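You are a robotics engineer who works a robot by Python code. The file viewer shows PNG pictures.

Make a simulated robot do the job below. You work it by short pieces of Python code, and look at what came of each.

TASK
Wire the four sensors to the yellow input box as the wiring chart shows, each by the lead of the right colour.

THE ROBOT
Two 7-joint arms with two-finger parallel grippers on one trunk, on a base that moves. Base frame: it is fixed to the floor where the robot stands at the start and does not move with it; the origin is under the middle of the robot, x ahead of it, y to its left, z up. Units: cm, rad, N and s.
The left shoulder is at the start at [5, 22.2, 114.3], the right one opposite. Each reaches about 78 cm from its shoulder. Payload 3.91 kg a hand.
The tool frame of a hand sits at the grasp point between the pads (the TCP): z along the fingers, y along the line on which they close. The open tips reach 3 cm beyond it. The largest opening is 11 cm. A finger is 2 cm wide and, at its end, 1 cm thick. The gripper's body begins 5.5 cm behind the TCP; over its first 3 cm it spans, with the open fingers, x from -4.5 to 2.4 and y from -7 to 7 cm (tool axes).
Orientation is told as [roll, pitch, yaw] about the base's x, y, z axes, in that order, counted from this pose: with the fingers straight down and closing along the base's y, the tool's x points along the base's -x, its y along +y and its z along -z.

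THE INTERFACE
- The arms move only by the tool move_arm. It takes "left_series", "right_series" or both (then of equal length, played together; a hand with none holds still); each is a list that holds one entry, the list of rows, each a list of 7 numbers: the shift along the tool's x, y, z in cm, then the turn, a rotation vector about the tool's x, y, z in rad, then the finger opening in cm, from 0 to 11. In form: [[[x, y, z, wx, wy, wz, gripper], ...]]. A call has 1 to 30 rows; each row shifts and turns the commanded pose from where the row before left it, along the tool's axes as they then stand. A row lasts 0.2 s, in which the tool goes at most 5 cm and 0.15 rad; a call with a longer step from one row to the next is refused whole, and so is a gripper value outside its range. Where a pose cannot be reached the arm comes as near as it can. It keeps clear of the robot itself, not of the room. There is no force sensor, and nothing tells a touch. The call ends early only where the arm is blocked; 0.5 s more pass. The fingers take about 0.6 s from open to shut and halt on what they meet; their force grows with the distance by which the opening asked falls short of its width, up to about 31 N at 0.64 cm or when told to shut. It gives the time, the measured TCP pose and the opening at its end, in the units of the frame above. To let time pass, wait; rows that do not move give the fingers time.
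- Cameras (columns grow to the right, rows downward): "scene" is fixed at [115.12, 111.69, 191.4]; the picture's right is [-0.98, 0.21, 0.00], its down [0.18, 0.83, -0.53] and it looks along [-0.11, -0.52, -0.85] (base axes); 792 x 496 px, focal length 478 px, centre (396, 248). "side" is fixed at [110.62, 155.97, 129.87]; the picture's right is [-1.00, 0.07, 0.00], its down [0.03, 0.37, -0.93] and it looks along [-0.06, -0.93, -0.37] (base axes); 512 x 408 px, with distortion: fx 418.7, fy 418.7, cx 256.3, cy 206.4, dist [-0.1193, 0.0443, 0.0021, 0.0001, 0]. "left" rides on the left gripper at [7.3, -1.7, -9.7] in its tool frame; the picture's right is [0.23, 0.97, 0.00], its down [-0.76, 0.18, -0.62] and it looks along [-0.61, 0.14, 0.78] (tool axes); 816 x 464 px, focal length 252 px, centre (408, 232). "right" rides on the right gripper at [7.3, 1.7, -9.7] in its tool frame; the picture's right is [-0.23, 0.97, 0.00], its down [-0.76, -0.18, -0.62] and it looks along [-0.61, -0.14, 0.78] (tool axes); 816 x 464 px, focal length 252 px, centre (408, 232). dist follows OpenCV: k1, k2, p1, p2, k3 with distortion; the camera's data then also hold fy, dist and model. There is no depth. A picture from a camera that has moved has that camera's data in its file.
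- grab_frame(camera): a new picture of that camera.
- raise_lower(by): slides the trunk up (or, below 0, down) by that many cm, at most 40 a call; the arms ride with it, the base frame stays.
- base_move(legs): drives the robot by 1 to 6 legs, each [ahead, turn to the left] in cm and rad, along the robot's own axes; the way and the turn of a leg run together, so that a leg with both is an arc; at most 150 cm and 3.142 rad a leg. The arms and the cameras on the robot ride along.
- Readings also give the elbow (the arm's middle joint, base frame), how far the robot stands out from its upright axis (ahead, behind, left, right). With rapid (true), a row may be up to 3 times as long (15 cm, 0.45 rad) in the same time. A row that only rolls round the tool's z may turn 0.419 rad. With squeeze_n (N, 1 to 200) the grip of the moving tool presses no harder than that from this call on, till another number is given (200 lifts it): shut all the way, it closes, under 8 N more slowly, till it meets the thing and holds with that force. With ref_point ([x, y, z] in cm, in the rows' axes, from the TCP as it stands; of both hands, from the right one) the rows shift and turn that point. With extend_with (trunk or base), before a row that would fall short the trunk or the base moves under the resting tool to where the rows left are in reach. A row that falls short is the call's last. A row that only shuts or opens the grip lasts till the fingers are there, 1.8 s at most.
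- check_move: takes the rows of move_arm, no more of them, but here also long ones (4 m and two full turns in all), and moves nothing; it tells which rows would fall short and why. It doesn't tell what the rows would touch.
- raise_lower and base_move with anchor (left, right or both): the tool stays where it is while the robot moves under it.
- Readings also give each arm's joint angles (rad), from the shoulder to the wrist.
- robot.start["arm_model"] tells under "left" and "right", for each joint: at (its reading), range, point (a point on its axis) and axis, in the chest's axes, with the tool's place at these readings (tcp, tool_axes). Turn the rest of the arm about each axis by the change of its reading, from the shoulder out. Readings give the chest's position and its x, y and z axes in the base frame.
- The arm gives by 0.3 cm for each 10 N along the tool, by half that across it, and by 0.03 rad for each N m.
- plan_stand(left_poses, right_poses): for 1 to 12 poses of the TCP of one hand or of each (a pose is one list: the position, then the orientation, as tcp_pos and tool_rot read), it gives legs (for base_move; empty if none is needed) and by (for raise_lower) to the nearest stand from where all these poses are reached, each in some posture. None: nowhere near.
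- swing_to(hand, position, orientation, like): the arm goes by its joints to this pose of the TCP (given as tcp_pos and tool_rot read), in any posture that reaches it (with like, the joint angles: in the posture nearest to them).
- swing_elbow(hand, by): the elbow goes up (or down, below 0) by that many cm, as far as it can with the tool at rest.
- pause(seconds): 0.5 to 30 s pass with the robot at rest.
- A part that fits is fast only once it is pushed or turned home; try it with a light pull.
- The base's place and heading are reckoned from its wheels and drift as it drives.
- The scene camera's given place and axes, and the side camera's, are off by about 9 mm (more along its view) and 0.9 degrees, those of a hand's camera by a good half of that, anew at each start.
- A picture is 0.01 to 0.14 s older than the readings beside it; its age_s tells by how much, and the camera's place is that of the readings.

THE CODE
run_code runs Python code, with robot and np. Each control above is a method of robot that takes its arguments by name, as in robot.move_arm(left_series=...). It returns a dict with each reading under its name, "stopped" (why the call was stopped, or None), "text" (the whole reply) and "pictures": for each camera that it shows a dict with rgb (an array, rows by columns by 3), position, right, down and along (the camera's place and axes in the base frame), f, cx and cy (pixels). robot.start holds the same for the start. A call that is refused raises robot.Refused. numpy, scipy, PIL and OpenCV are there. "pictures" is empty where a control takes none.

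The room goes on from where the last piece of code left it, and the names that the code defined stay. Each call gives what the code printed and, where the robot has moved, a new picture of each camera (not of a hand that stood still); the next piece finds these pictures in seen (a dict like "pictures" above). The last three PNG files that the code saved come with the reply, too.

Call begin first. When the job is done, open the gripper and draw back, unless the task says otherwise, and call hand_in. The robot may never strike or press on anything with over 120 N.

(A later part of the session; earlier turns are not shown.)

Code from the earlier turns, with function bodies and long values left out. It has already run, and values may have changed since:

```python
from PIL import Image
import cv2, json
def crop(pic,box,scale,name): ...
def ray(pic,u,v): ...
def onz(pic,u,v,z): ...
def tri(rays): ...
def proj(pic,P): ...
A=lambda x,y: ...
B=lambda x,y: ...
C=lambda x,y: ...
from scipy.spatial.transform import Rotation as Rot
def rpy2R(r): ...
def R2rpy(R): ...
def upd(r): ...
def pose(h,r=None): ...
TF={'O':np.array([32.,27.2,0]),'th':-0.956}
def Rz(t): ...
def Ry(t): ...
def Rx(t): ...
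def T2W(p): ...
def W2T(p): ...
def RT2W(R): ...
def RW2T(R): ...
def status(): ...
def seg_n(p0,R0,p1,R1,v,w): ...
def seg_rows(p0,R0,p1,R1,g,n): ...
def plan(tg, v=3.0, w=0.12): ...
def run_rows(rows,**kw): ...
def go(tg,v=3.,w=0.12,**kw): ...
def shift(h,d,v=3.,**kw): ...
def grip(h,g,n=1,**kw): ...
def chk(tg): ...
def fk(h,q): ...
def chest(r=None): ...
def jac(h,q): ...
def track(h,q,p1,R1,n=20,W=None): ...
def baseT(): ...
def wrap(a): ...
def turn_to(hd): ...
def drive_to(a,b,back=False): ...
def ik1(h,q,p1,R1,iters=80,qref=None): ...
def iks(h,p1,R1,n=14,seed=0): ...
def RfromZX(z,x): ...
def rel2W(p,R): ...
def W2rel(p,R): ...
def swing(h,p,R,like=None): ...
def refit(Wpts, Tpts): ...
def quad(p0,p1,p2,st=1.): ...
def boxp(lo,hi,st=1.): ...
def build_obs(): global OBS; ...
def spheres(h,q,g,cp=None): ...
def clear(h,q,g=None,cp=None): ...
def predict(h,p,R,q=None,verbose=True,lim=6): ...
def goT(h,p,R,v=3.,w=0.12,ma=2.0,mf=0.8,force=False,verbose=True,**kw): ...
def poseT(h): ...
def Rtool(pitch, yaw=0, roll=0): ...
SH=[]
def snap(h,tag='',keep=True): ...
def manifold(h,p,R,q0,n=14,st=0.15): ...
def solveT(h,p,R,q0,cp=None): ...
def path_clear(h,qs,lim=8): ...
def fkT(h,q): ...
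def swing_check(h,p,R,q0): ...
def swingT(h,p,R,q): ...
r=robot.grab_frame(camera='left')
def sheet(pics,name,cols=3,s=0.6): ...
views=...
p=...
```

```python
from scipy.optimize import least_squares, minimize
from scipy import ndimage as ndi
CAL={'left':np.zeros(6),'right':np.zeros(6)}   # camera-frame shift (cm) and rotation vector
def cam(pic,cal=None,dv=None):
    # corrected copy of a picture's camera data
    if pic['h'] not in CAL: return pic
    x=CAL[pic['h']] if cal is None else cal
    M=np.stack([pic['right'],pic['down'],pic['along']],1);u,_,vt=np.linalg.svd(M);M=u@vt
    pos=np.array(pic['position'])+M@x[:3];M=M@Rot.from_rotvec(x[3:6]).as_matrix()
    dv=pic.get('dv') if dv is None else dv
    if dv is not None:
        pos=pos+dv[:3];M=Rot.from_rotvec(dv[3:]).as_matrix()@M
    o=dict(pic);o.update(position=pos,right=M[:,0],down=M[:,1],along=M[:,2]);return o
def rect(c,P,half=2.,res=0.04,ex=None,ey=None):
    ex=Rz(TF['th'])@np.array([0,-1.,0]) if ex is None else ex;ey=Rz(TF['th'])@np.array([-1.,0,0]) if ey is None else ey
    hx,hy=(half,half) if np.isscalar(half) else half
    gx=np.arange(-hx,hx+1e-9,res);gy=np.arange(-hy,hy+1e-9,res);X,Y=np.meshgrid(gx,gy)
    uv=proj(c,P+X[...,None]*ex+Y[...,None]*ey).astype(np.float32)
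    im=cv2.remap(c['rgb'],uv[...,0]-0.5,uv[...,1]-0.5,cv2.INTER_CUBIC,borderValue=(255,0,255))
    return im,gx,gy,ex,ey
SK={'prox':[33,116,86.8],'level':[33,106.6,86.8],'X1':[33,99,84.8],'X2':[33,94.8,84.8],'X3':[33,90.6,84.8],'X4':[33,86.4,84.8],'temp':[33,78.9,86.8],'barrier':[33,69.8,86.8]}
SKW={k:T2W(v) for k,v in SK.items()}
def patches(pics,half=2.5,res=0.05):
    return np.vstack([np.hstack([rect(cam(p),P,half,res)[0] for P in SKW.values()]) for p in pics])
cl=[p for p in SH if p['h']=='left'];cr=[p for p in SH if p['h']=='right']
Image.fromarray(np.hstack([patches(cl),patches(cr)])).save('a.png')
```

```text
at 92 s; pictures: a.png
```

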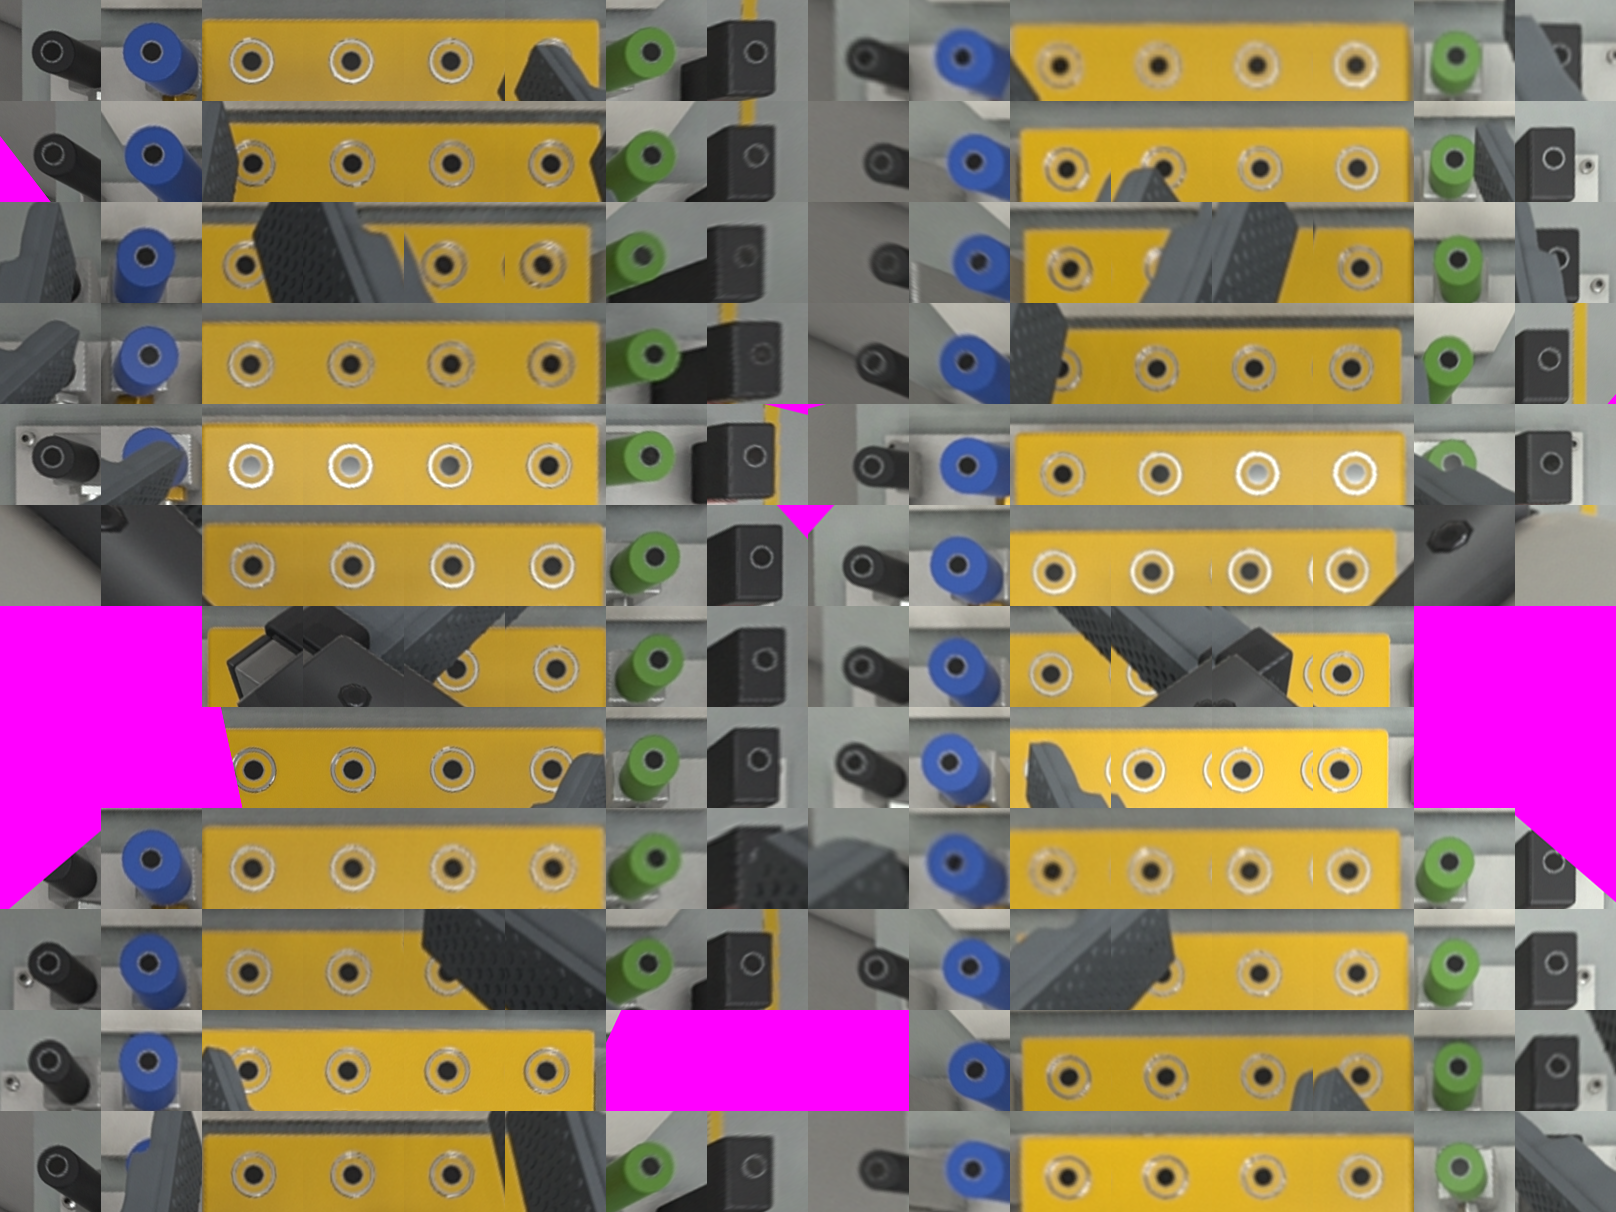

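```python
MASK={}
for h,polys in {'left':[[(0,464),(40,464),(135,345),(118,305),(150,270),(185,238),(200,238),(255,178),(272,176),(290,154),(315,156),(315,195),(272,262),(520,300),(488,226),(503,198),(524,201),(538,230),(556,238),(592,305),(607,310),(665,390),(715,464)]],
 'right':[[(120,464),(176,378),(202,318),(222,300),(230,300),(272,235),(285,230),(298,203),(317,201),(330,226),(302,296),(534,260),(496,195),(496,161),(520,157),(538,180),(553,182),(606,244),(620,246),(640,270),(630,295),(648,330),(755,464)]]}.items():
    m=np.zeros((464,816),np.uint8);cv2.fillPoly(m,[np.array(p) for p in polys],1);MASK[h]=m
def visible(c,P,rad,ex=None,ey=None,mask=None):
    ex=np.array([1.,0,0]) if ex is None else ex;ey=np.array([0,1.,0]) if ey is None else ey
    if (P-c['position'])@c['along']<3: return False
    t=np.linspace(0,2*np.pi,12);uv=proj(c,P+rad*(np.cos(t)[:,None]*ex+np.sin(t)[:,None]*ey))
    if (uv<2).any() or (uv[:,0]>813).any() or (uv[:,1]>461).any(): return False
    m=MASK[c['h']] if mask is None else mask
    return not m[uv[:,1].astype(int),uv[:,0].astype(int)].any()
def subpix(sc_):
    j,i=np.unravel_index(sc_.argmax(),sc_.shape)
    if not(0<i<sc_.shape[1]-1 and 0<j<sc_.shape[0]-1): return i,j,-1
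    f=lambda a,b,c:0.5*(a-c)/(a-2*b+c)
    return i+f(*sc_[j,i-1:i+2]),j+f(*sc_[j-1:j+2,i]),sc_[j,i]
def det_sock(c,k,P,search=1.2,res=0.04):
    Rm=0.84 if k[0]=='X' else 0.76
    im,gx,gy,ex,ey=rect(c,P,search+Rm,res);im=im.astype(np.float32)
    n=int(round(Rm/res));g=np.arange(-n,n+1)*res;rr=np.hypot(*np.meshgrid(g,g))
    if k[0]=='X': ch=im[...,0]-im[...,2]
    elif k=='level': ch=im[...,2]-im[...,0]
    elif k=='temp': ch=im[...,1]-im[...,2]
    else: ch=im.mean(2)
    T=np.exp(-((rr-0.52)/0.1)**2) if k in('prox','barrier') else 1/(1+np.exp(-(rr-0.55)/0.05))
    s=cv2.matchTemplate(ch,T.astype(np.float32),cv2.TM_CCOEFF_NORMED,mask=(rr<=Rm).astype(np.float32));s[~np.isfinite(s)]=0
    i,j,v=subpix(s);Q=P+(gx[0]+(i+n)*res)*ex+(gy[0]+(j+n)*res)*ey
    return Q,v
def collect(pics,search=1.2):
    obs=[]
    for i,p in enumerate(pics):
        c=cam(p)
        for k,P in SKW.items():
            Q,v=det_sock(c,k,P,search)
            if v>(0.62 if k in('prox','barrier') else 0.85) and visible(c,Q,0.8): obs.append((i,k,proj(c,Q)))
    return obs
def BA(pics,obs,P,fitcal=True,sp=0.08,sr=0.003,spx=0.3):
    keys=[k for k in P if sum(o[1]==k for o in obs)>=2];obs=[o for o in obs if o[1] in keys];n=len(pics)
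    x0=np.r_[CAL['left'],CAL['right'],np.concatenate([P[k] for k in keys]),np.zeros(6*n)]
    by=[[o for o in obs if o[0]==i] for i in range(n)];idx=[[keys.index(o[1]) for o in b] for b in by];UV=[np.array([o[2] for o in b]) for b in by]
    c0=x0[:12].copy()
    def f(x):
        Pt=x[12:12+3*len(keys)].reshape(-1,3);dv=x[12+3*len(keys):].reshape(-1,6);r=[]
        for i,p in enumerate(pics):
            if not by[i]: continue
            c=cam(p,x[:6] if p['h']=='left' else x[6:12],dv[i]);r.append(((proj(c,Pt[idx[i]])-UV[i])/spx).ravel())
        pri=x[:12]/np.tile([.6]*3+[.012]*3,2) if fitcal else (x[:12]-c0)*1e4
        return np.r_[np.concatenate(r),(dv/np.array([sp]*3+[sr]*3)).ravel(),pri]
    s=least_squares(f,x0,loss='soft_l1',f_scale=2.,x_scale='jac',max_nfev=25)
    x=s.x;res=f(x)[:2*len(obs)].reshape(-1,2)*spx
    cov=np.linalg.inv(s.jac.T@s.jac)
    return x[:6],x[6:12],{k:x[12+3*i:15+3*i] for i,k in enumerate(keys)},x[12+3*len(keys):].reshape(-1,6),res,np.sqrt(np.diag(cov))[:12],[o for b in by for o in b]
pics=cl+cr
for it in range(2):
    obs=collect(pics,1.2 if it==0 else 0.6)
    CAL['left'],CAL['right'],Pn,dv,res,sdv,ob=BA(pics,obs,SKW);SKW.update(Pn)
    print(len(obs),'rms px',res.std(),np.abs(res).max());np.set_printoptions(precision=3)
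    print(CAL,sdv);print('view dev',dv.std(0))
for k,P in SKW.items(): print(k,W2T(P))
```

```text
136 rms px 0.03794611063853918 0.14715165221059578
{'left': array([-0.11 ,  0.012, -0.096, -0.005, -0.   ,  0.   ]), 'right': array([ 0.209, -0.114, -0.713, -0.006,  0.   ,  0.005])} [0.075 0.071 0.087 0.003 0.002 0.002 0.075 0.076 0.088 0.003 0.002 0.002]
view dev [0.043 0.034 0.049 0.001 0.001 0.001]
141 rms px 0.03935946541439195 0.1242611455423912
{'left': array([-0.113,  0.012, -0.1  , -0.005,  0.   ,  0.   ]), 'right': array([ 0.208, -0.119, -0.712, -0.006,  0.   ,  0.006])} [0.075 0.071 0.087 0.003 0.002 0.002 0.075 0.076 0.088 0.003 0.002 0.002]
view dev [0.044 0.036 0.049 0.001 0.001 0.001]
prox [ 32.92  116.316  86.527]
level [ 32.916 106.848  86.506]
X1 [32.411 99.165 84.51 ]
X2 [32.409 94.979 84.511]
X3 [32.407 90.789 84.515]
X4 [32.403 86.599 84.505]
temp [32.896 78.917 86.493]
barrier [32.889 69.449 86.495]
at 92 s; pictures: none, as the robot has not moved
```

```python
refit([SKW['prox'],SKW['barrier']],[[32.9,116.3],[32.9,69.45]])
SK={k:W2T(P) for k,P in SKW.items()}
goT('right',[22,82,112],Rtool(30,10))
goT('right',[18,58,124],Rtool(10,10))
def Rpick(d,al=15):
    # plug lies level, tip along d (table frame); camera on the cable side
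    d=np.array([d[0],d[1],0.]);d/=np.linalg.norm(d);a=np.radians(al)
    return RfromZX(d*np.sin(a)+np.array([0,0,-np.cos(a)]),-d)
goT('left',[20,100,102],Rtool(45,-20))
goT('left',[10.5,76,96],Rpick([0,-1],15));p1=snap('left')
goT('left',[10.5,72,88],Rpick([0,-1],15));p2=snap('left')
status();crop(p2,(300,90,520,270),6,'a.png')
```

```text
right pred q [ 1.449  0.416 -1.498  2.173  0.443 -1.622 -1.637] err 0.0 {}
right pred q [ 1.544  1.559 -1.289  2.513  0.542 -0.93  -1.875] err 3.41 {}
Traceback (most recent call last):
  File "code27", line 5, in <module>
    goT('right',[18,58,124],Rtool(10,10))
    ~~~^^^^^^^^^^^^^^^^^^^^^^^^^^^^^^^^^^
  File "code18", line 63, in goT
    if (bad or e>0.5) and not force: raise RuntimeError(f'unsafe {bad} {e}')
                                     ^^^^^^^^^^^^^^^^^^^^^^^^^^^^^^^^^^^^^^^
RuntimeError: unsafe [] 3.4081852232786116
at 94 s; pictures: scene, right, side
```

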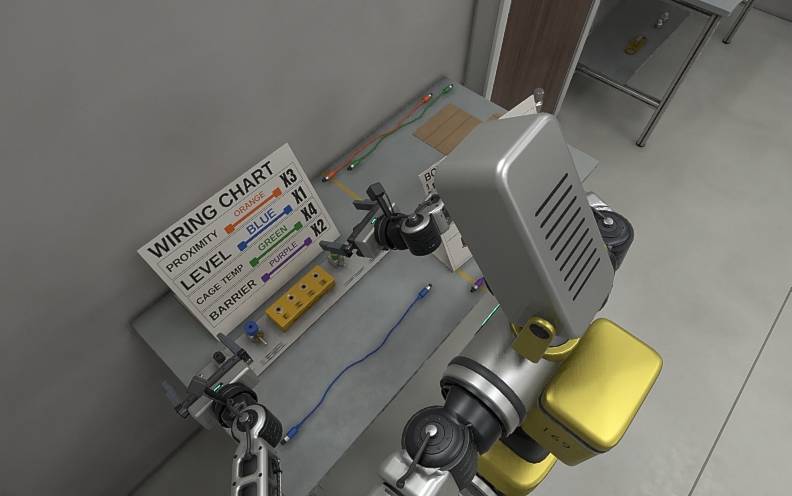

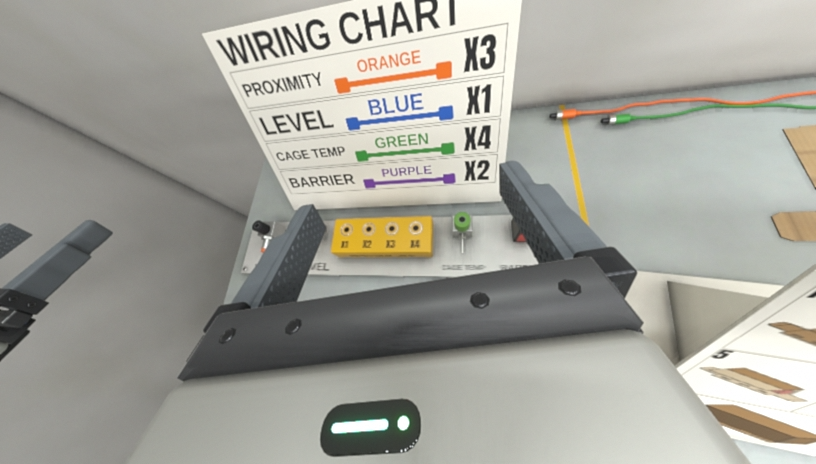

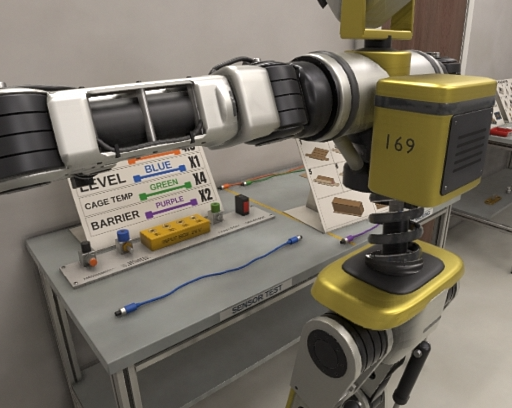

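```python
PARK={'right':([27,58,122],Rtool(25,10)),'left':([24,120,110],Rtool(20,-5))}
goT('right',[25,76,120],Rtool(25,10));goT('right',*PARK['right'])
def Rpick(d,al=15):
    d=np.array([d[0],d[1],0.]);d/=np.linalg.norm(d);a=np.radians(al)
    return RfromZX(d*np.sin(a)+np.array([0,0,-np.cos(a)]),-d)
goT('left',[20,100,102],Rtool(45,-20))
goT('left',[10.5,76,96],Rpick([0,-1],15));p1=snap('left')
goT('left',[10.5,72,88],Rpick([0,-1],15));p2=snap('left')
status();crop(p2,(300,90,520,270),6,'a.png')
```

```text
right pred q [ 1.564  0.635 -1.355  2.203  0.58  -1.502 -1.796] err 0.0 {}
  off right [0.328 0.091 0.22 ] 0.004
right pred q [ 1.537  1.246 -1.247  2.194  0.878 -1.033 -2.197] err 0.0 {}
left pred q [ 1.278  1.099 -1.537  2.307  0.643 -1.03  -2.062] err 0.0 {}
left pred q [ 0.971  0.167 -1.233  1.825  1.054 -1.636 -0.108] err 0.0 {}
left pred q [ 0.858  0.056 -1.347  1.578  0.902 -1.451 -0.19 ] err 0.0 {'table/fing': 5.1}
left W [99.61 57.21 88.  ] T [10.332 72.128 88.   ] rpy [ 0.002 -0.26  -2.491] g 11.01 elbowT [  3.791 104.807 103.42 ] q [ 0.855  0.058 -1.347  1.588  0.899 -1.457 -0.183]
right W [ 98.3   35.19 121.9 ] T [ 27.065  57.754 121.9  ] rpy [-0.007  1.136  2.388] g 10.95 elbowT [ -7.313  32.943 122.88 ] q [ 1.511  1.248 -1.232  2.192  0.867 -1.025 -2.197]
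base [86.96, 91.37, -0.907] T [-24.515  82.741] 0.014 chest z 122.89 out [55.0, 29.3, 29.3, 56.4] t 104.0
at 104 s; pictures: scene, right, left, side, a.png
```

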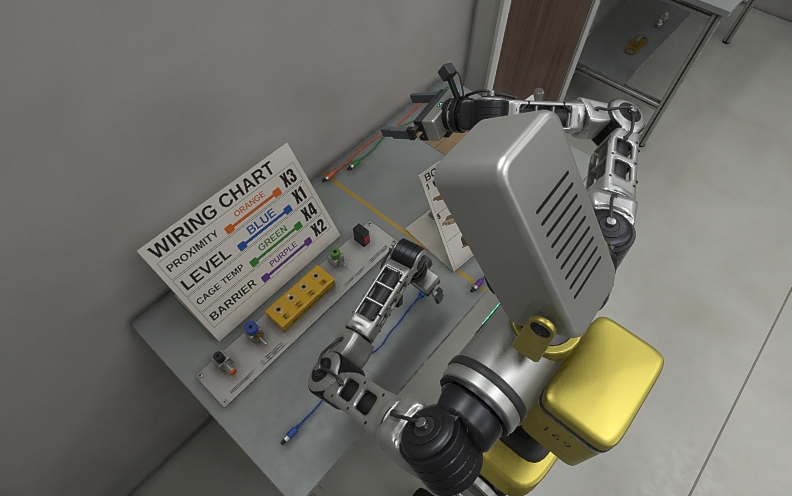

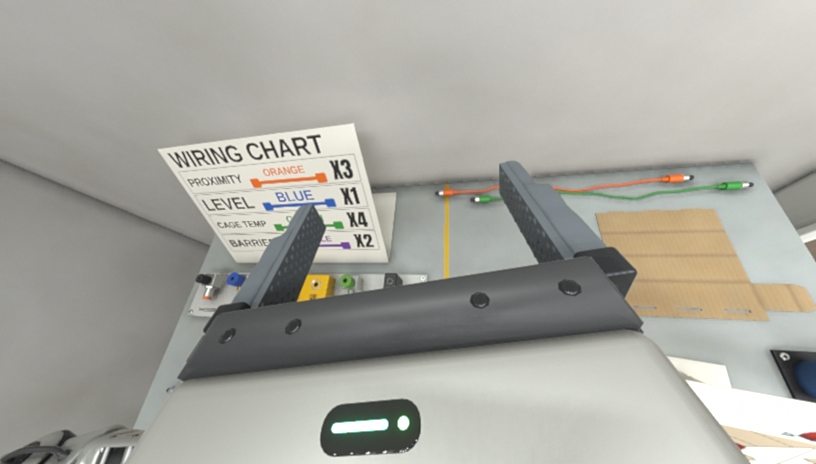

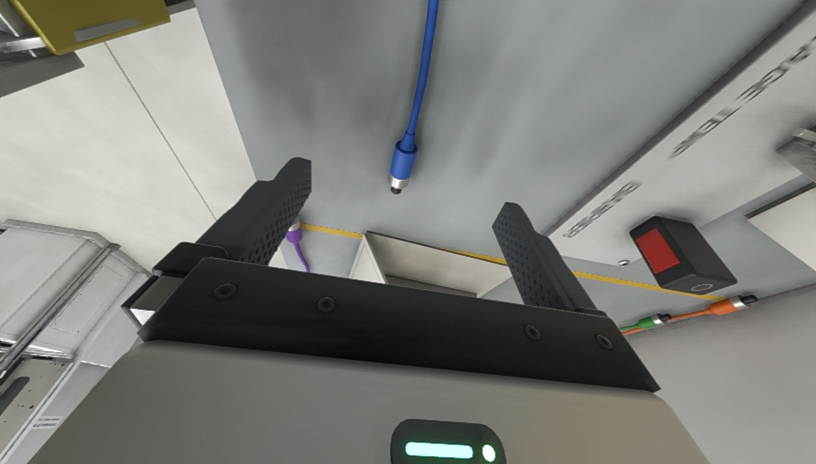

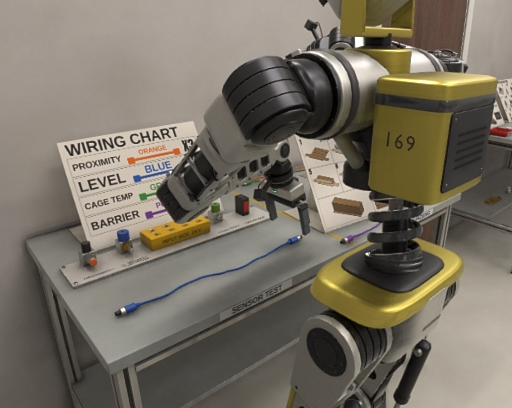

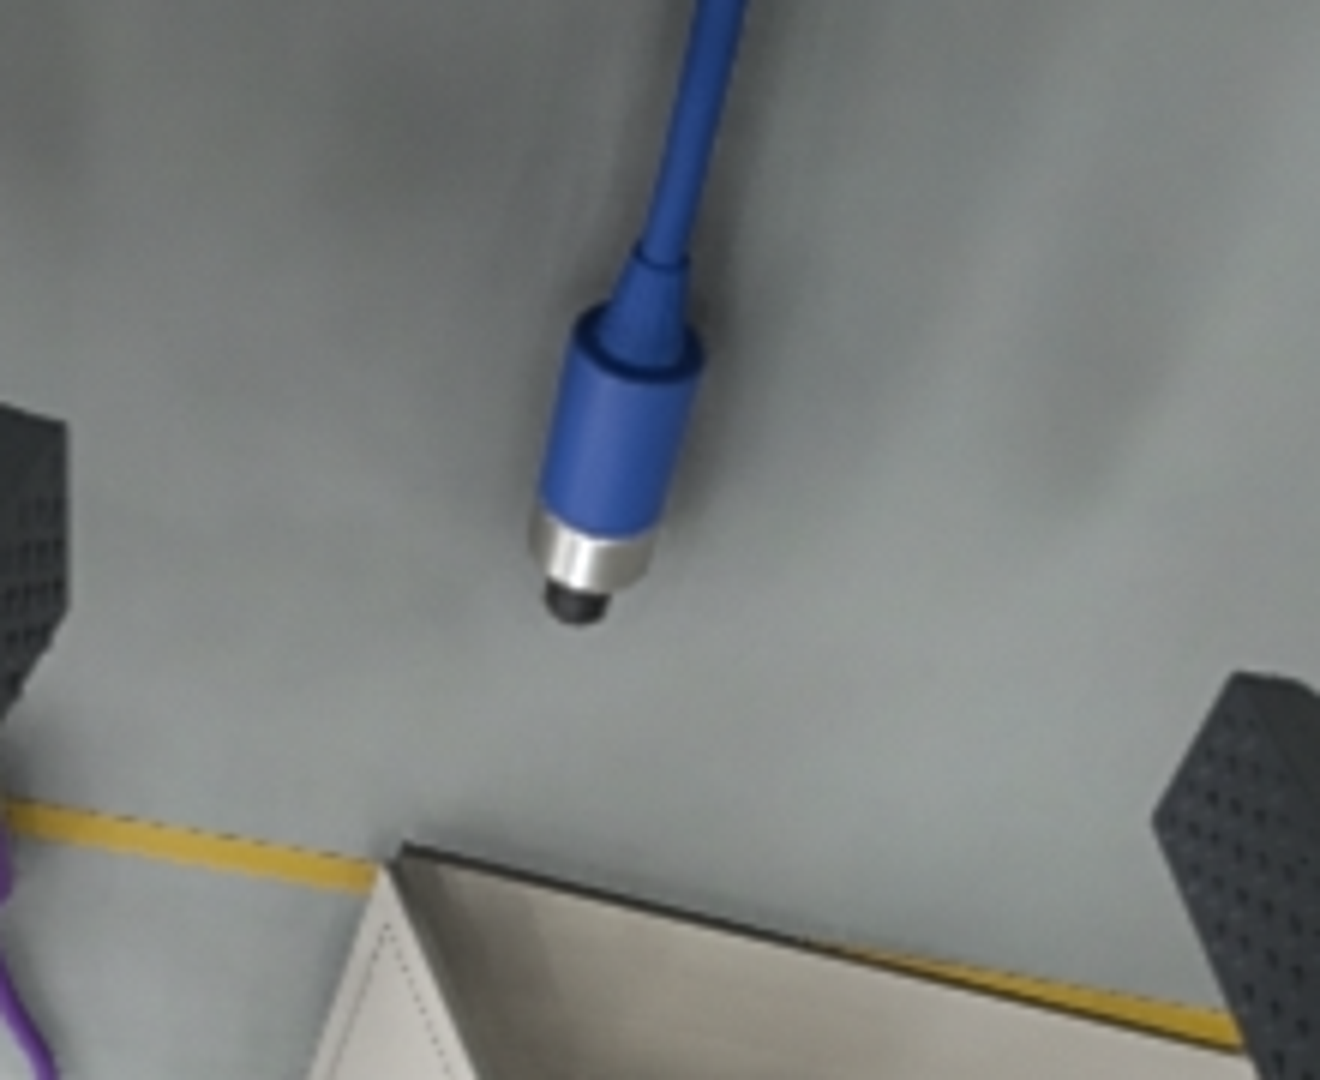

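```python
goT('left',[9,73,86],Rpick([-1,-0.5],0));p3=snap('left')
goT('left',[7.5,72,85],Rpick([-1,0],-10));p4=snap('left')
c2,c3,c4=cam(p2),cam(p3),cam(p4)
def zoom(pic,cxy,half=(45,35),s=8):
    x,y=int(cxy[0]),int(cxy[1]);im=np.pad(pic['rgb'],((100,100),(100,100),(0,0)))[y-half[1]+100:y+half[1]+100,x-half[0]+100:x+half[0]+100]
    return cv2.resize(im,None,fx=s,fy=s,interpolation=cv2.INTER_CUBIC),(x-half[0],y-half[1])
Pg=onz(c2,402.5,163,80.8);print(W2T(Pg))
ims=[rect(c,Pg,(4.5,2),0.01)[0] for c in(c2,c3,c4)]
Image.fromarray(np.vstack(ims)).save('a.png')
```

```text
left pred q [ 1.037 -0.05  -1.608  1.464  1.041 -1.51  -1.144] err 0.0 {'table/fing': 3.0}
  off left [-0.068 -0.218 -0.24 ] 0.002
left pred q [ 1.081 -0.094 -1.767  1.545  0.908 -1.457 -1.404] err 0.0 {'table/fing': 2.1, 'sign/fing': 5.6}
[ 9.894 69.839 80.8  ]
at 108 s; pictures: scene, left, side, a.png
```

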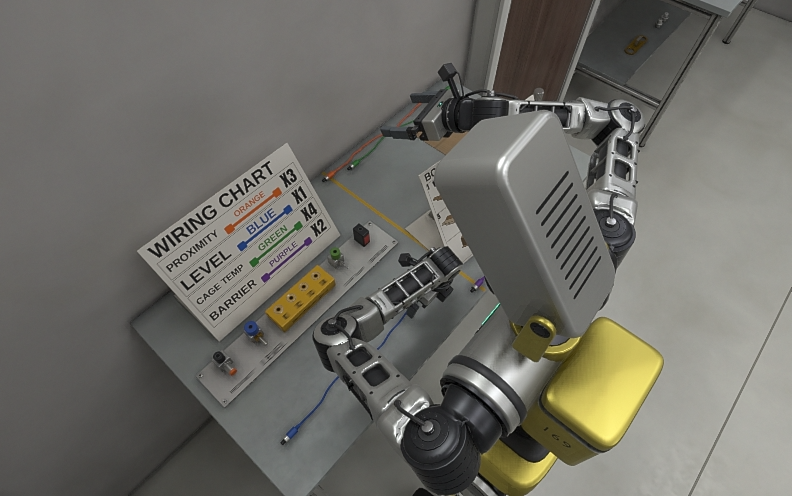

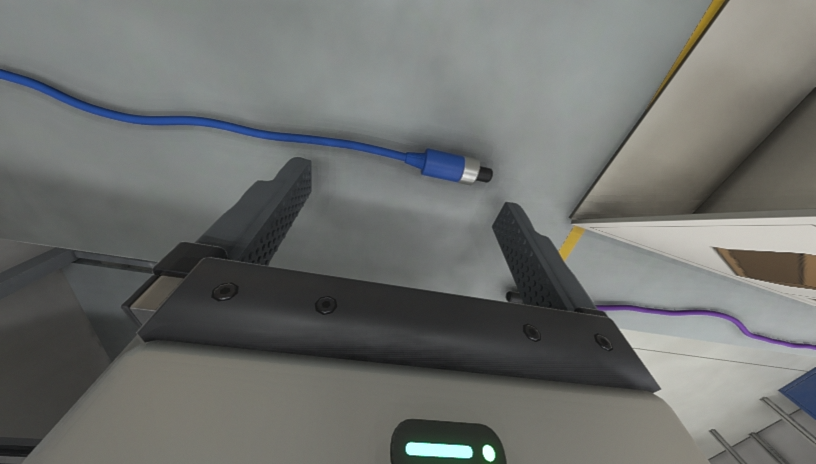

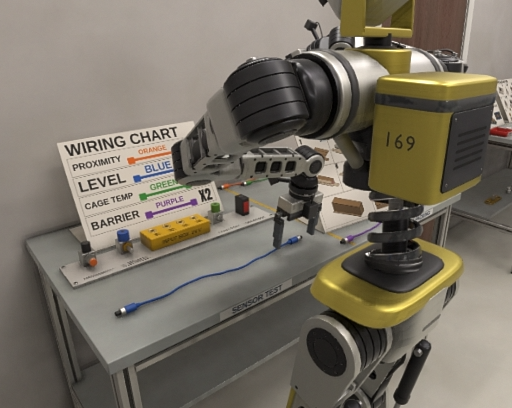

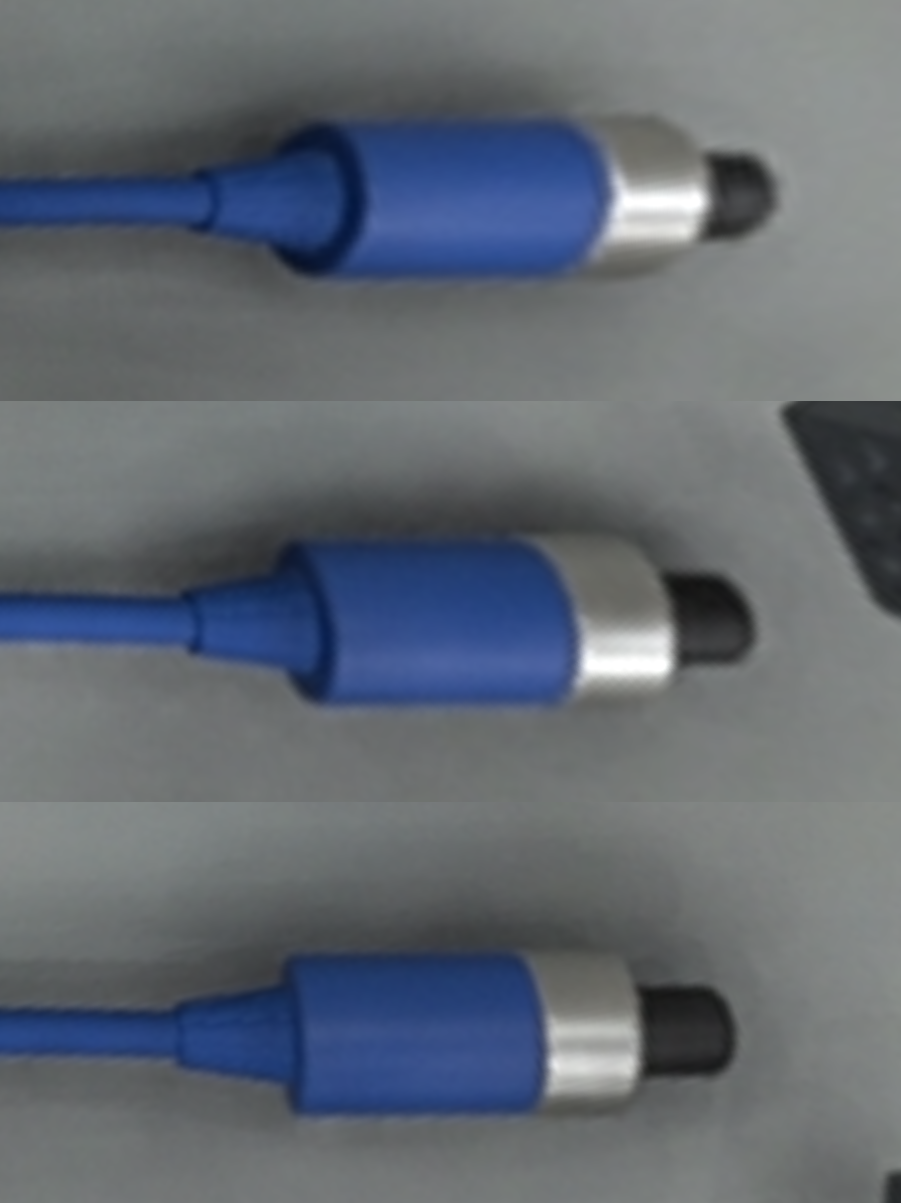

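```python
PM=dict(rn=.44,ln=1.0,rc=.80,lc=.95,rb=.76,lb=2.45,r0=.46,r1=.28,lt=1.1)
def prims(m=PM):
    s0=m['ln'];s1=s0+m['lc'];s2=s1+m['lb'];s3=s2+m['lt']
    P=[(0,.12,m['rn']-.09,1),(.12,s0,m['rn'],1),(s0,s1,m['rc'],2),(s1,s2,m['rb'],3)]
    for i in range(4): P.append((s2+m['lt']*i/4,s2+m['lt']*(i+1)/4,m['r0']+(m['r1']-m['r0'])*(i+.5)/4,3))
    P.append((s3,s3+.8,.23,3))
    return P
def rays_roi(c,roi,ss):
    x0,y0,x1,y1=roi;u=x0+(np.arange((x1-x0)*ss)+.5)/ss;v=y0+(np.arange((y1-y0)*ss)+.5)/ss;U,V=np.meshgrid(u,v)
    D=np.array(c['along'])+((U-c['cx'])/c['f'])[...,None]*np.array(c['right'])+((V-c['cy'])/c['f'])[...,None]*np.array(c['down'])
    return D/np.linalg.norm(D,axis=2,keepdims=True)
def cast(o,D,tip,d,m=PM):
    ax=-d;oo=o-tip;so=oo@ax;sD=D@ax;op=oo-so*ax;A_=1-sD**2;B_=D@op;C0=op@op
    T=np.full(sD.shape,np.inf);Lb=np.zeros(sD.shape,np.uint8);sDs=np.where(np.abs(sD)<1e-9,1e-9,sD)
    for s0,s1,r,l in prims(m):
        q=B_*B_-A_*(C0-r*r);ok=q>0;sq=np.sqrt(np.maximum(q,0));t0=(-B_-sq)/A_;t1=(-B_+sq)/A_
        ta=(s0-so)/sDs;tb=(s1-so)/sDs;t0=np.maximum(t0,np.minimum(ta,tb));t1=np.minimum(t1,np.maximum(ta,tb))
        ok&=(t0<t1)&(t0<T);T[ok]=t0[ok];Lb[ok]=l
    return Lb,T
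def colmask(rgb,col):
    f=rgb.astype(np.float32);r,g,b=f[...,0],f[...,1],f[...,2]
    x={'blue':b-(r+g)/2,'orange':r-(g+b)/2,'green':g-(r+b)/2,'purple':(r+b)/2-g}[col]
    return x
def boxcast(o,D,p,R,lo,hi):
    ol=R.T@(o-p);Dl=D@R;Dl=np.where(np.abs(Dl)<1e-9,1e-9,Dl);ta=(np.array(lo)-ol)/Dl;tb=(np.array(hi)-ol)/Dl
    t0=np.minimum(ta,tb).max(-1);t1=np.maximum(ta,tb).min(-1);return np.where((t0<t1)&(t1>0),t0,np.inf)
def occl(c,D,hands):
    T=np.full(D.shape[:2],np.inf)
    for h in hands:
        p,R=c['tcp'][h];g=c['g'][h]/2
        for lo,hi in [([-1.1,g+.08,-5.5],[1.1,g+1.15,3.1]),([-1.1,-g-1.15,-5.5],[1.1,-g-.08,3.1]),([-1.15,g+.08,-5.5],[1.15,g+1.7,1]),([-1.15,-g-1.7,-5.5],[1.15,-g-.08,1]),([-4.5,-5.6,-11],[2.5,5.6,-5.4])]:
            T=np.minimum(T,boxcast(c['position'],D,p,R,lo,hi))
    return T
def prep(c,tip,d,col,hands=(),ss=3,pad=7):
    pts=np.array([tip-d*s+e for s in(0,6.0) for e in np.vstack([np.eye(3),-np.eye(3)])*.9]);uv=proj(c,pts)
    roi=(max(0,int(uv[:,0].min())-pad),max(0,int(uv[:,1].min())-pad),min(816,int(uv[:,0].max())+pad),min(464,int(uv[:,1].max())+pad))
    D=rays_roi(c,roi,ss);im=c['rgb'][roi[1]:roi[3],roi[0]:roi[2]]
    return dict(c=c,roi=roi,D=D,im=im,ss=ss,col=col,To=occl(c,D,hands))
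def down(x,ss,sig=.6): return cv2.GaussianBlur(cv2.resize(x.astype(np.float32),None,fx=1/ss,fy=1/ss,interpolation=cv2.INTER_AREA),(0,0),sig)
def targets(v,tip,d,m,w=4):
    Lb,T=cast(v['c']['position'],v['D'],tip,d,m);ss=v['ss']
    Tm=np.where(np.isfinite(T),T,-1);hid=(v['To']<T)&np.isfinite(v['To']);hid=down(hid,ss,.5)>.15
    k=np.ones((2*w+1,2*w+1),np.uint8);mc=down(Lb==3,ss)>.5;mn=down(Lb==1,ss)>.5
    x=colmask(v['im'],v['col']);sel=mc&~hid
    hi=np.percentile(x[sel],35) if sel.sum()>10 else 40;lo=np.median(x[~(cv2.dilate(mc.astype(np.uint8),k)>0)])
    v['tc']=np.clip((x-lo)/(hi-lo),0,1);v['wc']=(cv2.dilate(mc.astype(np.uint8),k)>0)&~hid
    # leave out the free cable beyond the boot
    s_end=m['ln']+m['lc']+m['lb']+m['lt']*.9;a,b=proj(v['c'],np.array([tip-d*s_end,tip-d*(s_end+1)]))-np.array(v['roi'][:2])
    Y,X=np.mgrid[:x.shape[0],:x.shape[1]];v['wc']&=((X+.5-a[0])*(b-a)[0]+(Y+.5-a[1])*(b-a)[1])<0
    lum=v['im'].astype(np.float32).max(2);reg=(cv2.dilate(mn.astype(np.uint8),np.ones((2*w-1,2*w-1),np.uint8))>0)&~hid&~(cv2.dilate(mc.astype(np.uint8),np.ones((3,3),np.uint8))>0)
    if (mn&reg).sum()>5 and v.get('nose',True):
        dk=np.percentile(lum[mn&reg],60);bg=np.percentile(lum[reg&~mn],50)
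        v['tn']=np.clip((bg-lum)/max(bg-dk,10),0,1);v['wn']=reg*(1. if bg-dk>25 else 0.)
    else: v['tn']=lum*0;v['wn']=lum*0
def resid(v,tip,d,m):
    Lb,T=cast(v['c']['position'],v['D'],tip,d,m);ss=v['ss']
    return np.r_[(down(Lb==3,ss)-v['tc'])[v['wc']],((down(Lb==1,ss)-v['tn'])*v['wn'])[v['wn']>0]]
def gn(f,x,st,prior=None,it=6):
    x=np.array(x,float);st=np.array(st,float)
    for k in range(it):
        r=f(x);J=np.stack([(f(x+e)-f(x-e))/2 for e in np.diag(st)],1);w=1/(1+(r/.6)**2)
        H=(J*w[:,None]).T@J;g=(J*w[:,None]).T@r
        if prior is not None:
            W=(st/prior[1])**2*.25;H=H+np.diag(W);g=g+W*(x-prior[0])/st
        dx=-np.linalg.solve(H+1e-6*np.eye(len(x)),g);x=x+np.clip(dx,-8,8)*st
        if np.abs(dx).max()<.1: break
    return x,np.sqrt((f(x)**2).mean())
def overlay(vs,tip,d,name='a.png',m=PM,H=520):
    ims=[]
    for v in vs:
        s=max(2,min(10,int(H/max(v['im'].shape[:2]))));im=cv2.resize(v['im'],None,fx=s,fy=s,interpolation=cv2.INTER_CUBIC).copy()
        im=np.clip(255*(im/255.)**.8,0,255).astype(np.uint8)
        Lb,T=cast(v['c']['position'],rays_roi(v['c'],v['roi'],s),tip,d,m);e=(ndi.maximum_filter(Lb,2)!=ndi.minimum_filter(Lb,2));im[e]=(255,255,0);ims.append(im)
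    Hh=max(i.shape[0] for i in ims);out=np.hstack([np.pad(i,((0,Hh-i.shape[0]),(0,4),(0,0))) for i in ims])
    if name: Image.fromarray(out).save(name)
    return out
def dirv(yaw,el): return np.array([np.cos(yaw)*np.cos(el),np.sin(yaw)*np.cos(el),np.sin(el)])
tip=T2W([9.8,67.0,80.6]);yaw=TF['th']-np.pi/2
vs=[prep(c,tip,dirv(yaw,0),'blue') for c in(c2,c3,c4)];x=np.r_[tip,yaw,0.]
for w in(6,4,3):
    for v in vs: targets(v,x[:3],dirv(*x[3:5]),PM,w)
    x,e=gn(lambda x:np.concatenate([resid(v,x[:3],dirv(*x[3:5]),PM) for v in vs]),x,[.04]*3+[.012]*2)
    print(W2T(x[:3]),x[3]-TF['th'],x[4],e)
ks=['rn','ln','rb','lb','lc','r0']
def mm(x): return {**PM,**dict(zip(ks,x[5:]))}
x2,e=gn(lambda x:np.concatenate([resid(v,x[:3],dirv(*x[3:5]),mm(x)) for v in vs]),np.r_[x,[PM[k] for k in ks]],[.04]*3+[.012]*2+[.03]*6)
print(W2T(x2[:3]),x2[3]-TF['th'],x2[4],e,mm(x2));overlay(vs,x2[:3],dirv(*x2[3:5]),m=mm(x2))
p,R=p4['tcp']['left']
for uv,y in[((505,202.5),5.5),((492,226.5),5.5),((311,160.5),-5.5),((311,191),-5.5)]:
    o,d=ray(c4,*uv);o=R.T@(o-p);d=R.T@d;print(o+d*(y-o[1])/d[1])
crop(p4,(220,130,600,320),4,'b.png')
```

```text
[ 9.788 67.328 81.133] -1.5725119829321745 -0.03698779284796637 0.21191913678818827
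[ 9.805 67.366 81.188] -1.5651117124437148 -0.036346680684504175 0.2268374897611605
[ 9.798 67.374 81.186] -1.56705786858208 -0.04377267393331682 0.2394269509948627
[ 9.798 67.368 81.177] -1.5702144903979944 -0.06243319573476518 0.20339863652843684 {'rn': np.float64(0.46785521682417325), 'ln': np.float64(1.0686557324100783), 'rc': 0.8, 'lc': np.float64(0.9169313279596598), 'rb': np.float64(0.7400496912493933), 'lb': np.float64(2.1859779116828406), 'r0': np.float64(0.523973919507684), 'r1': 0.28, 'lt': 1.1}
[0.806 5.5   2.733]
[-1.002  5.5    2.702]
[ 1.112 -5.5    2.27 ]
[-0.661 -5.5    2.227]
at 108 s; pictures: a.png, b.png
```

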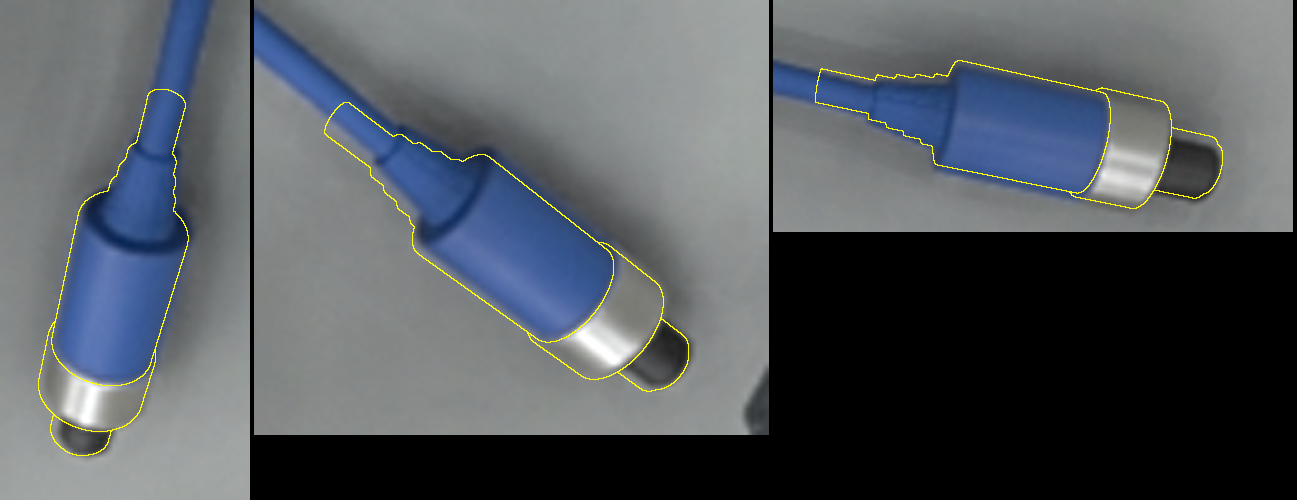

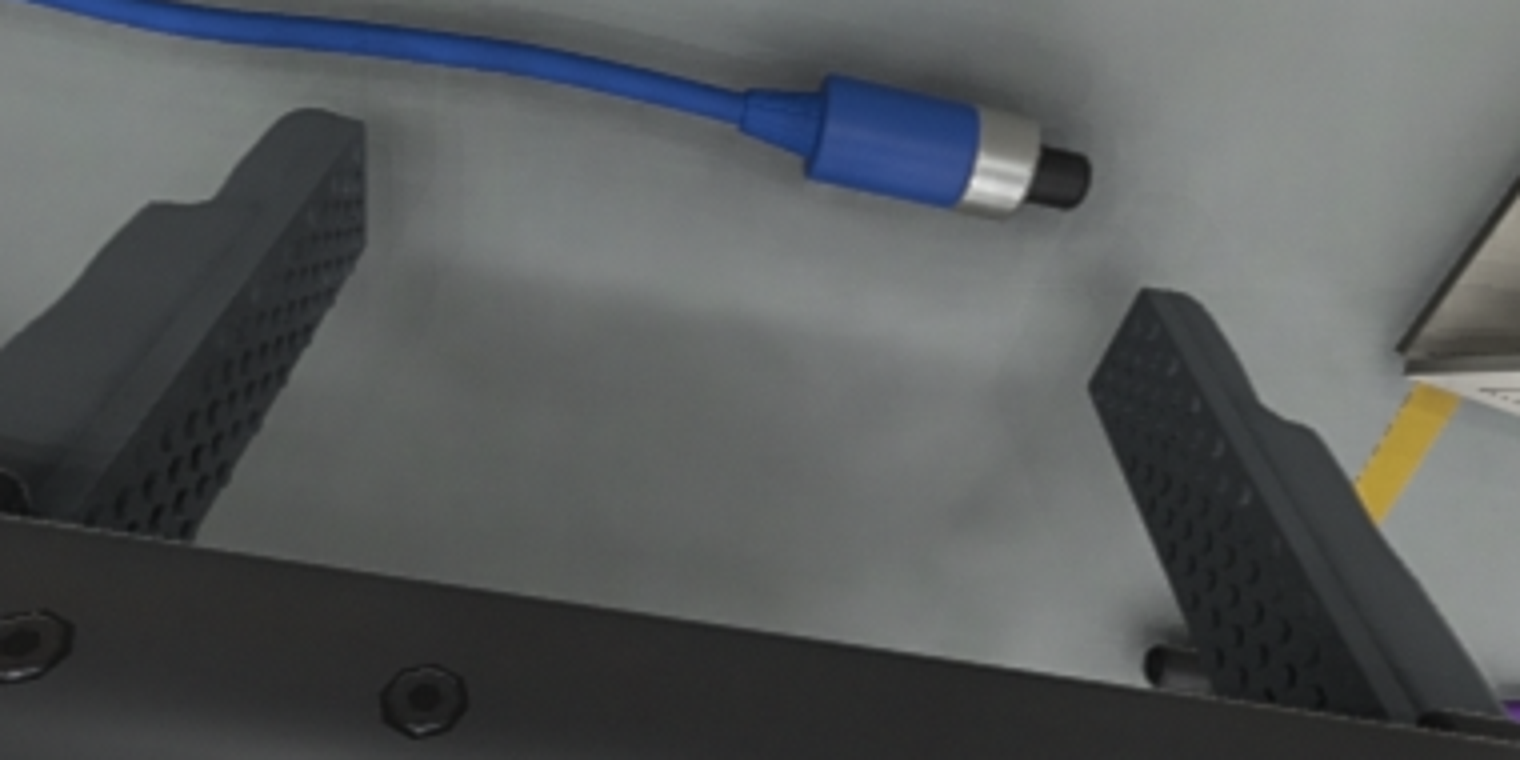

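```python
for p,d_ in zip(pics,dv): p['dv']=d_
rows_=[]
for p in pics:
    c=cam(p)
    for a in(18,30,42):
        P=T2W([a,60.2,80.5])
        if not visible(c,P,2.2): continue
        im,gx,gy,ex,ey=rect(c,P,(2.5,1),0.04);f=im.astype(float);y=(f[...,0]-f[...,2]).mean(0)
        if y.max()<70 or y[0]>20 or y[-1]>20: continue
        w=np.clip(y-y.max()*.3,0,None);b=60.2-(gx*w).sum()/w.sum();cp=W2T(c['position'])
        rows_.append((a,b,(b-cp[1])/(cp[2]-80.5)))
rows_=np.array(rows_);A_=np.c_[np.ones(len(rows_)),rows_[:,0]-30,rows_[:,2]]
co=np.linalg.lstsq(A_,rows_[:,1],rcond=None)[0];print(len(rows_),co,(A_@co-rows_[:,1]).std(),'table z',80.5+co[2])
aL=np.mean([p['rgb'] for p in cl],0).astype(np.uint8);aR=np.mean([p['rgb'] for p in cr],0).astype(np.uint8)
def zz(im,x,y,s=12,hw=14):
    z=cv2.resize(im[y-hw:y+hw,x-hw:x+hw],None,fx=s,fy=s,interpolation=cv2.INTER_CUBIC);return np.clip(z*1.7,0,255).astype(np.uint8)
FL_=[(311,160),(311,191),(505,202),(492,226)];FR_=[(500,164),(500,193),(313,205),(326,227)]
Image.fromarray(np.vstack([np.hstack([zz(aL,*u) for u in FL_]),np.hstack([zz(aR,*u) for u in FR_])])).save('a.png')
```

```text
35 [59.095 -0.009 -0.369] 0.07629379158963312 table z 80.13149356707763
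at 108 s; pictures: a.png
```

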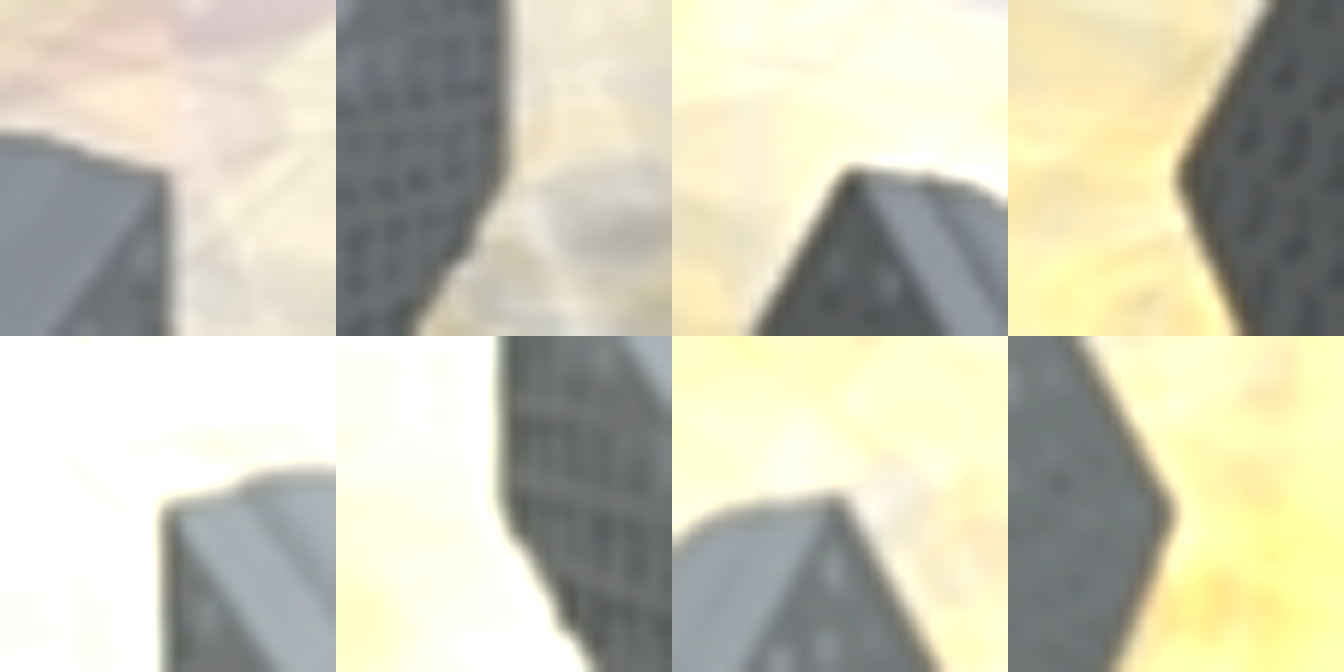

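```python
FC={'left':[((311.3,160.3),1,-1),((311.6,191.8),-1,-1),((505.7,202.),1,1),((491.8,227.),-1,1)],'right':[((499.3,163.9),1,1),((499.3,192.4),-1,1),((313.2,204.),1,-1),((326.25,227.7),-1,-1)]}
# nominal mounts in the tool frame, averaged over the pictures
NOM={}
for h,ps in(('left',cl),('right',cr)):
    t=np.mean([p['tcp'][h][1].T@(p['position']-p['tcp'][h][0]) for p in ps],0);sd_=np.std([p['tcp'][h][1].T@(p['position']-p['tcp'][h][0]) for p in ps],0)
    M=np.mean([p['tcp'][h][1].T@np.stack([p['right'],p['down'],p['along']],1) for p in ps],0)
    NOM[h]=dict(h=h,position=t,right=M[:,0],down=M[:,1],along=M[:,2],f=252.3,cx=408.,cy=232.);print(h,t,sd_)
def BA2(pics,obs,P,sp=0.06,sr=0.0015,spx=0.12):
    keys=list(P);n=len(pics);K=3*len(keys)
    x0=np.r_[CAL['left'],CAL['right'],.9,2.55,5.5,np.concatenate([P[k] for k in keys]),np.zeros(6*n)]
    by=[[o for o in obs if o[0]==i] for i in range(n)];idx=[[keys.index(o[1]) for o in b] for b in by];UV=[np.array([o[2] for o in b]) for b in by]
    def f(x):
        Pt=x[15:15+K].reshape(-1,3);dv=x[15+K:].reshape(-1,6);r=[]
        for h,cx_ in(('left',x[:6]),('right',x[6:12])):
            c=cam(NOM[h],cx_);r.append(((proj(c,np.array([[sx*x[12],sy*x[14],x[13]] for _,sx,sy in FC[h]]))-np.array([u for u,_,_ in FC[h]]))/.4).ravel())
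        for i,p in enumerate(pics):
            c=cam(p,x[:6] if p['h']=='left' else x[6:12],dv[i]);r.append(((proj(c,Pt[idx[i]])-UV[i])/spx).ravel())
        return np.r_[np.concatenate(r),(dv/np.array([sp]*3+[sr]*3)).ravel(),x[:12]/np.tile([.6]*3+[.012]*3,2),(x[14]-5.5)/.1]
    s=least_squares(f,x0,x_scale='jac',max_nfev=25);x=s.x;sd_=np.sqrt(np.diag(np.linalg.inv(s.jac.T@s.jac)))
    print('finger res px',f(x)[:16]*.4,'finger',x[12:15],'sd',sd_[:18])
    return x[:6],x[6:12],{k:x[15+3*i:18+3*i] for i,k in enumerate(keys)},x[15+K:].reshape(-1,6)
obs=collect(pics,0.5)
CAL['left'],CAL['right'],Pn,dv=BA2(pics,obs,SKW);SKW.update(Pn);print(CAL,dv.std(0))
for p,d_ in zip(pics,dv): p['dv']=d_
refit([SKW['prox'],SKW['barrier']],[[32.9,116.3],[32.9,69.45]]);SK={k:W2T(P) for k,P in SKW.items()};print(SK)
rows_=[]
for p in pics:
    c=cam(p)
    for a in(15,20,25,30,35,40,45):
        P=T2W([a,59.1,80.3])
        if not visible(c,P,1.8): continue
        im,gx,gy,ex,ey=rect(c,P,(1.6,1),0.04);f=im.astype(float);y=(f[...,0]-f[...,2]).mean(0)
        if y.max()<70 or y[0]>12 or y[-1]>12: continue
        w=np.clip(y-y.max()*.3,0,None);b=59.1-(gx*w).sum()/w.sum();cp=W2T(c['position'])
        rows_.append((a,b,(b-cp[1])/(cp[2]-80.3),(y>y.max()/2).sum()*.04))
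rows_=np.array(rows_);rows_=rows_[np.abs(rows_[:,3]-np.median(rows_[:,3]))<.1];A_=np.c_[np.ones(len(rows_)),rows_[:,0]-30,rows_[:,2]]
co=np.linalg.lstsq(A_,rows_[:,1],rcond=None)[0];print(len(rows_),co,(A_@co-rows_[:,1]).std(),'table z',80.3+co[2])
PM.update(rn=.45,ln=1.05,lc=.92,rb=.75,lb=2.25,r0=.5)
def fit_table(ps,tipT,yawT,col,z=None,ws=(7,4,3),name='a.png'):
    x=np.r_[T2W(tipT),yawT+TF['th'],0.]
    for w in ws:
        vs=[prep(cam(p),x[:3],dirv(*x[3:5]),col,hands=(p['h'],)) for p in ps]
        for v in vs: targets(v,x[:3],dirv(*x[3:5]),PM,w)
        pri=(np.r_[x[:2],z or x[2],x[3],0],np.array([9,9,.002 if z else 9,9,.0003]))
        x,e=gn(lambda x:np.concatenate([resid(v,x[:3],dirv(*x[3:5]),PM) for v in vs]),x,[.04]*3+[.012]*2,pri)
    overlay(vs,x[:3],dirv(*x[3:5]),name)
    return W2T(x[:3]),wrap(x[3]-TF['th']),x[4],e
print(fit_table([p1,p2,p3,p4],[9.8,67.4,81.2],-1.57,'blue'))
```

```text
left [ 7.352 -1.669 -9.757] [0.084 0.109 0.073]
right [ 7.283  1.65  -9.854] [0.1   0.078 0.083]
finger res px [-0.21   0.507 -0.254 -0.13   0.007 -0.18   0.068 -0.339 -0.171 -0.186  0.175  0.591  0.071 -0.149  0.281 -0.171] finger [0.945 2.817 5.553] sd [0.02  0.038 0.047 0.001 0.001 0.001 0.021 0.039 0.048 0.001 0.001 0.001 0.01  0.067 0.027 0.05  0.039 0.057]
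{'left': array([-0.157,  0.023, -0.074, -0.005, -0.   , -0.   ]), 'right': array([ 0.22 , -0.136, -0.678, -0.007,  0.   ,  0.006])} [0.059 0.041 0.059 0.001 0.001 0.001]
{'prox': array([ 32.9  , 116.349,  86.467]), 'level': array([ 32.899, 106.86 ,  86.451]), 'X1': array([32.399, 99.169, 84.45 ]), 'X2': array([32.399, 94.977, 84.449]), 'X3': array([32.4  , 90.781, 84.451]), 'X4': array([32.399, 86.585, 84.44 ]), 'temp': array([32.898, 78.891, 86.428]), 'barrier': array([32.9  , 69.401, 86.422])}
51 [58.92   0.    -0.289] 0.026313339434993387 table z 80.01072555075339
(array([ 9.744, 67.38 , 81.29 ]), np.float64(-1.5596488203950902), np.float64(-5.6448537526648035e-05), np.float64(0.19272528539483916))
at 108 s; pictures: a.png
```

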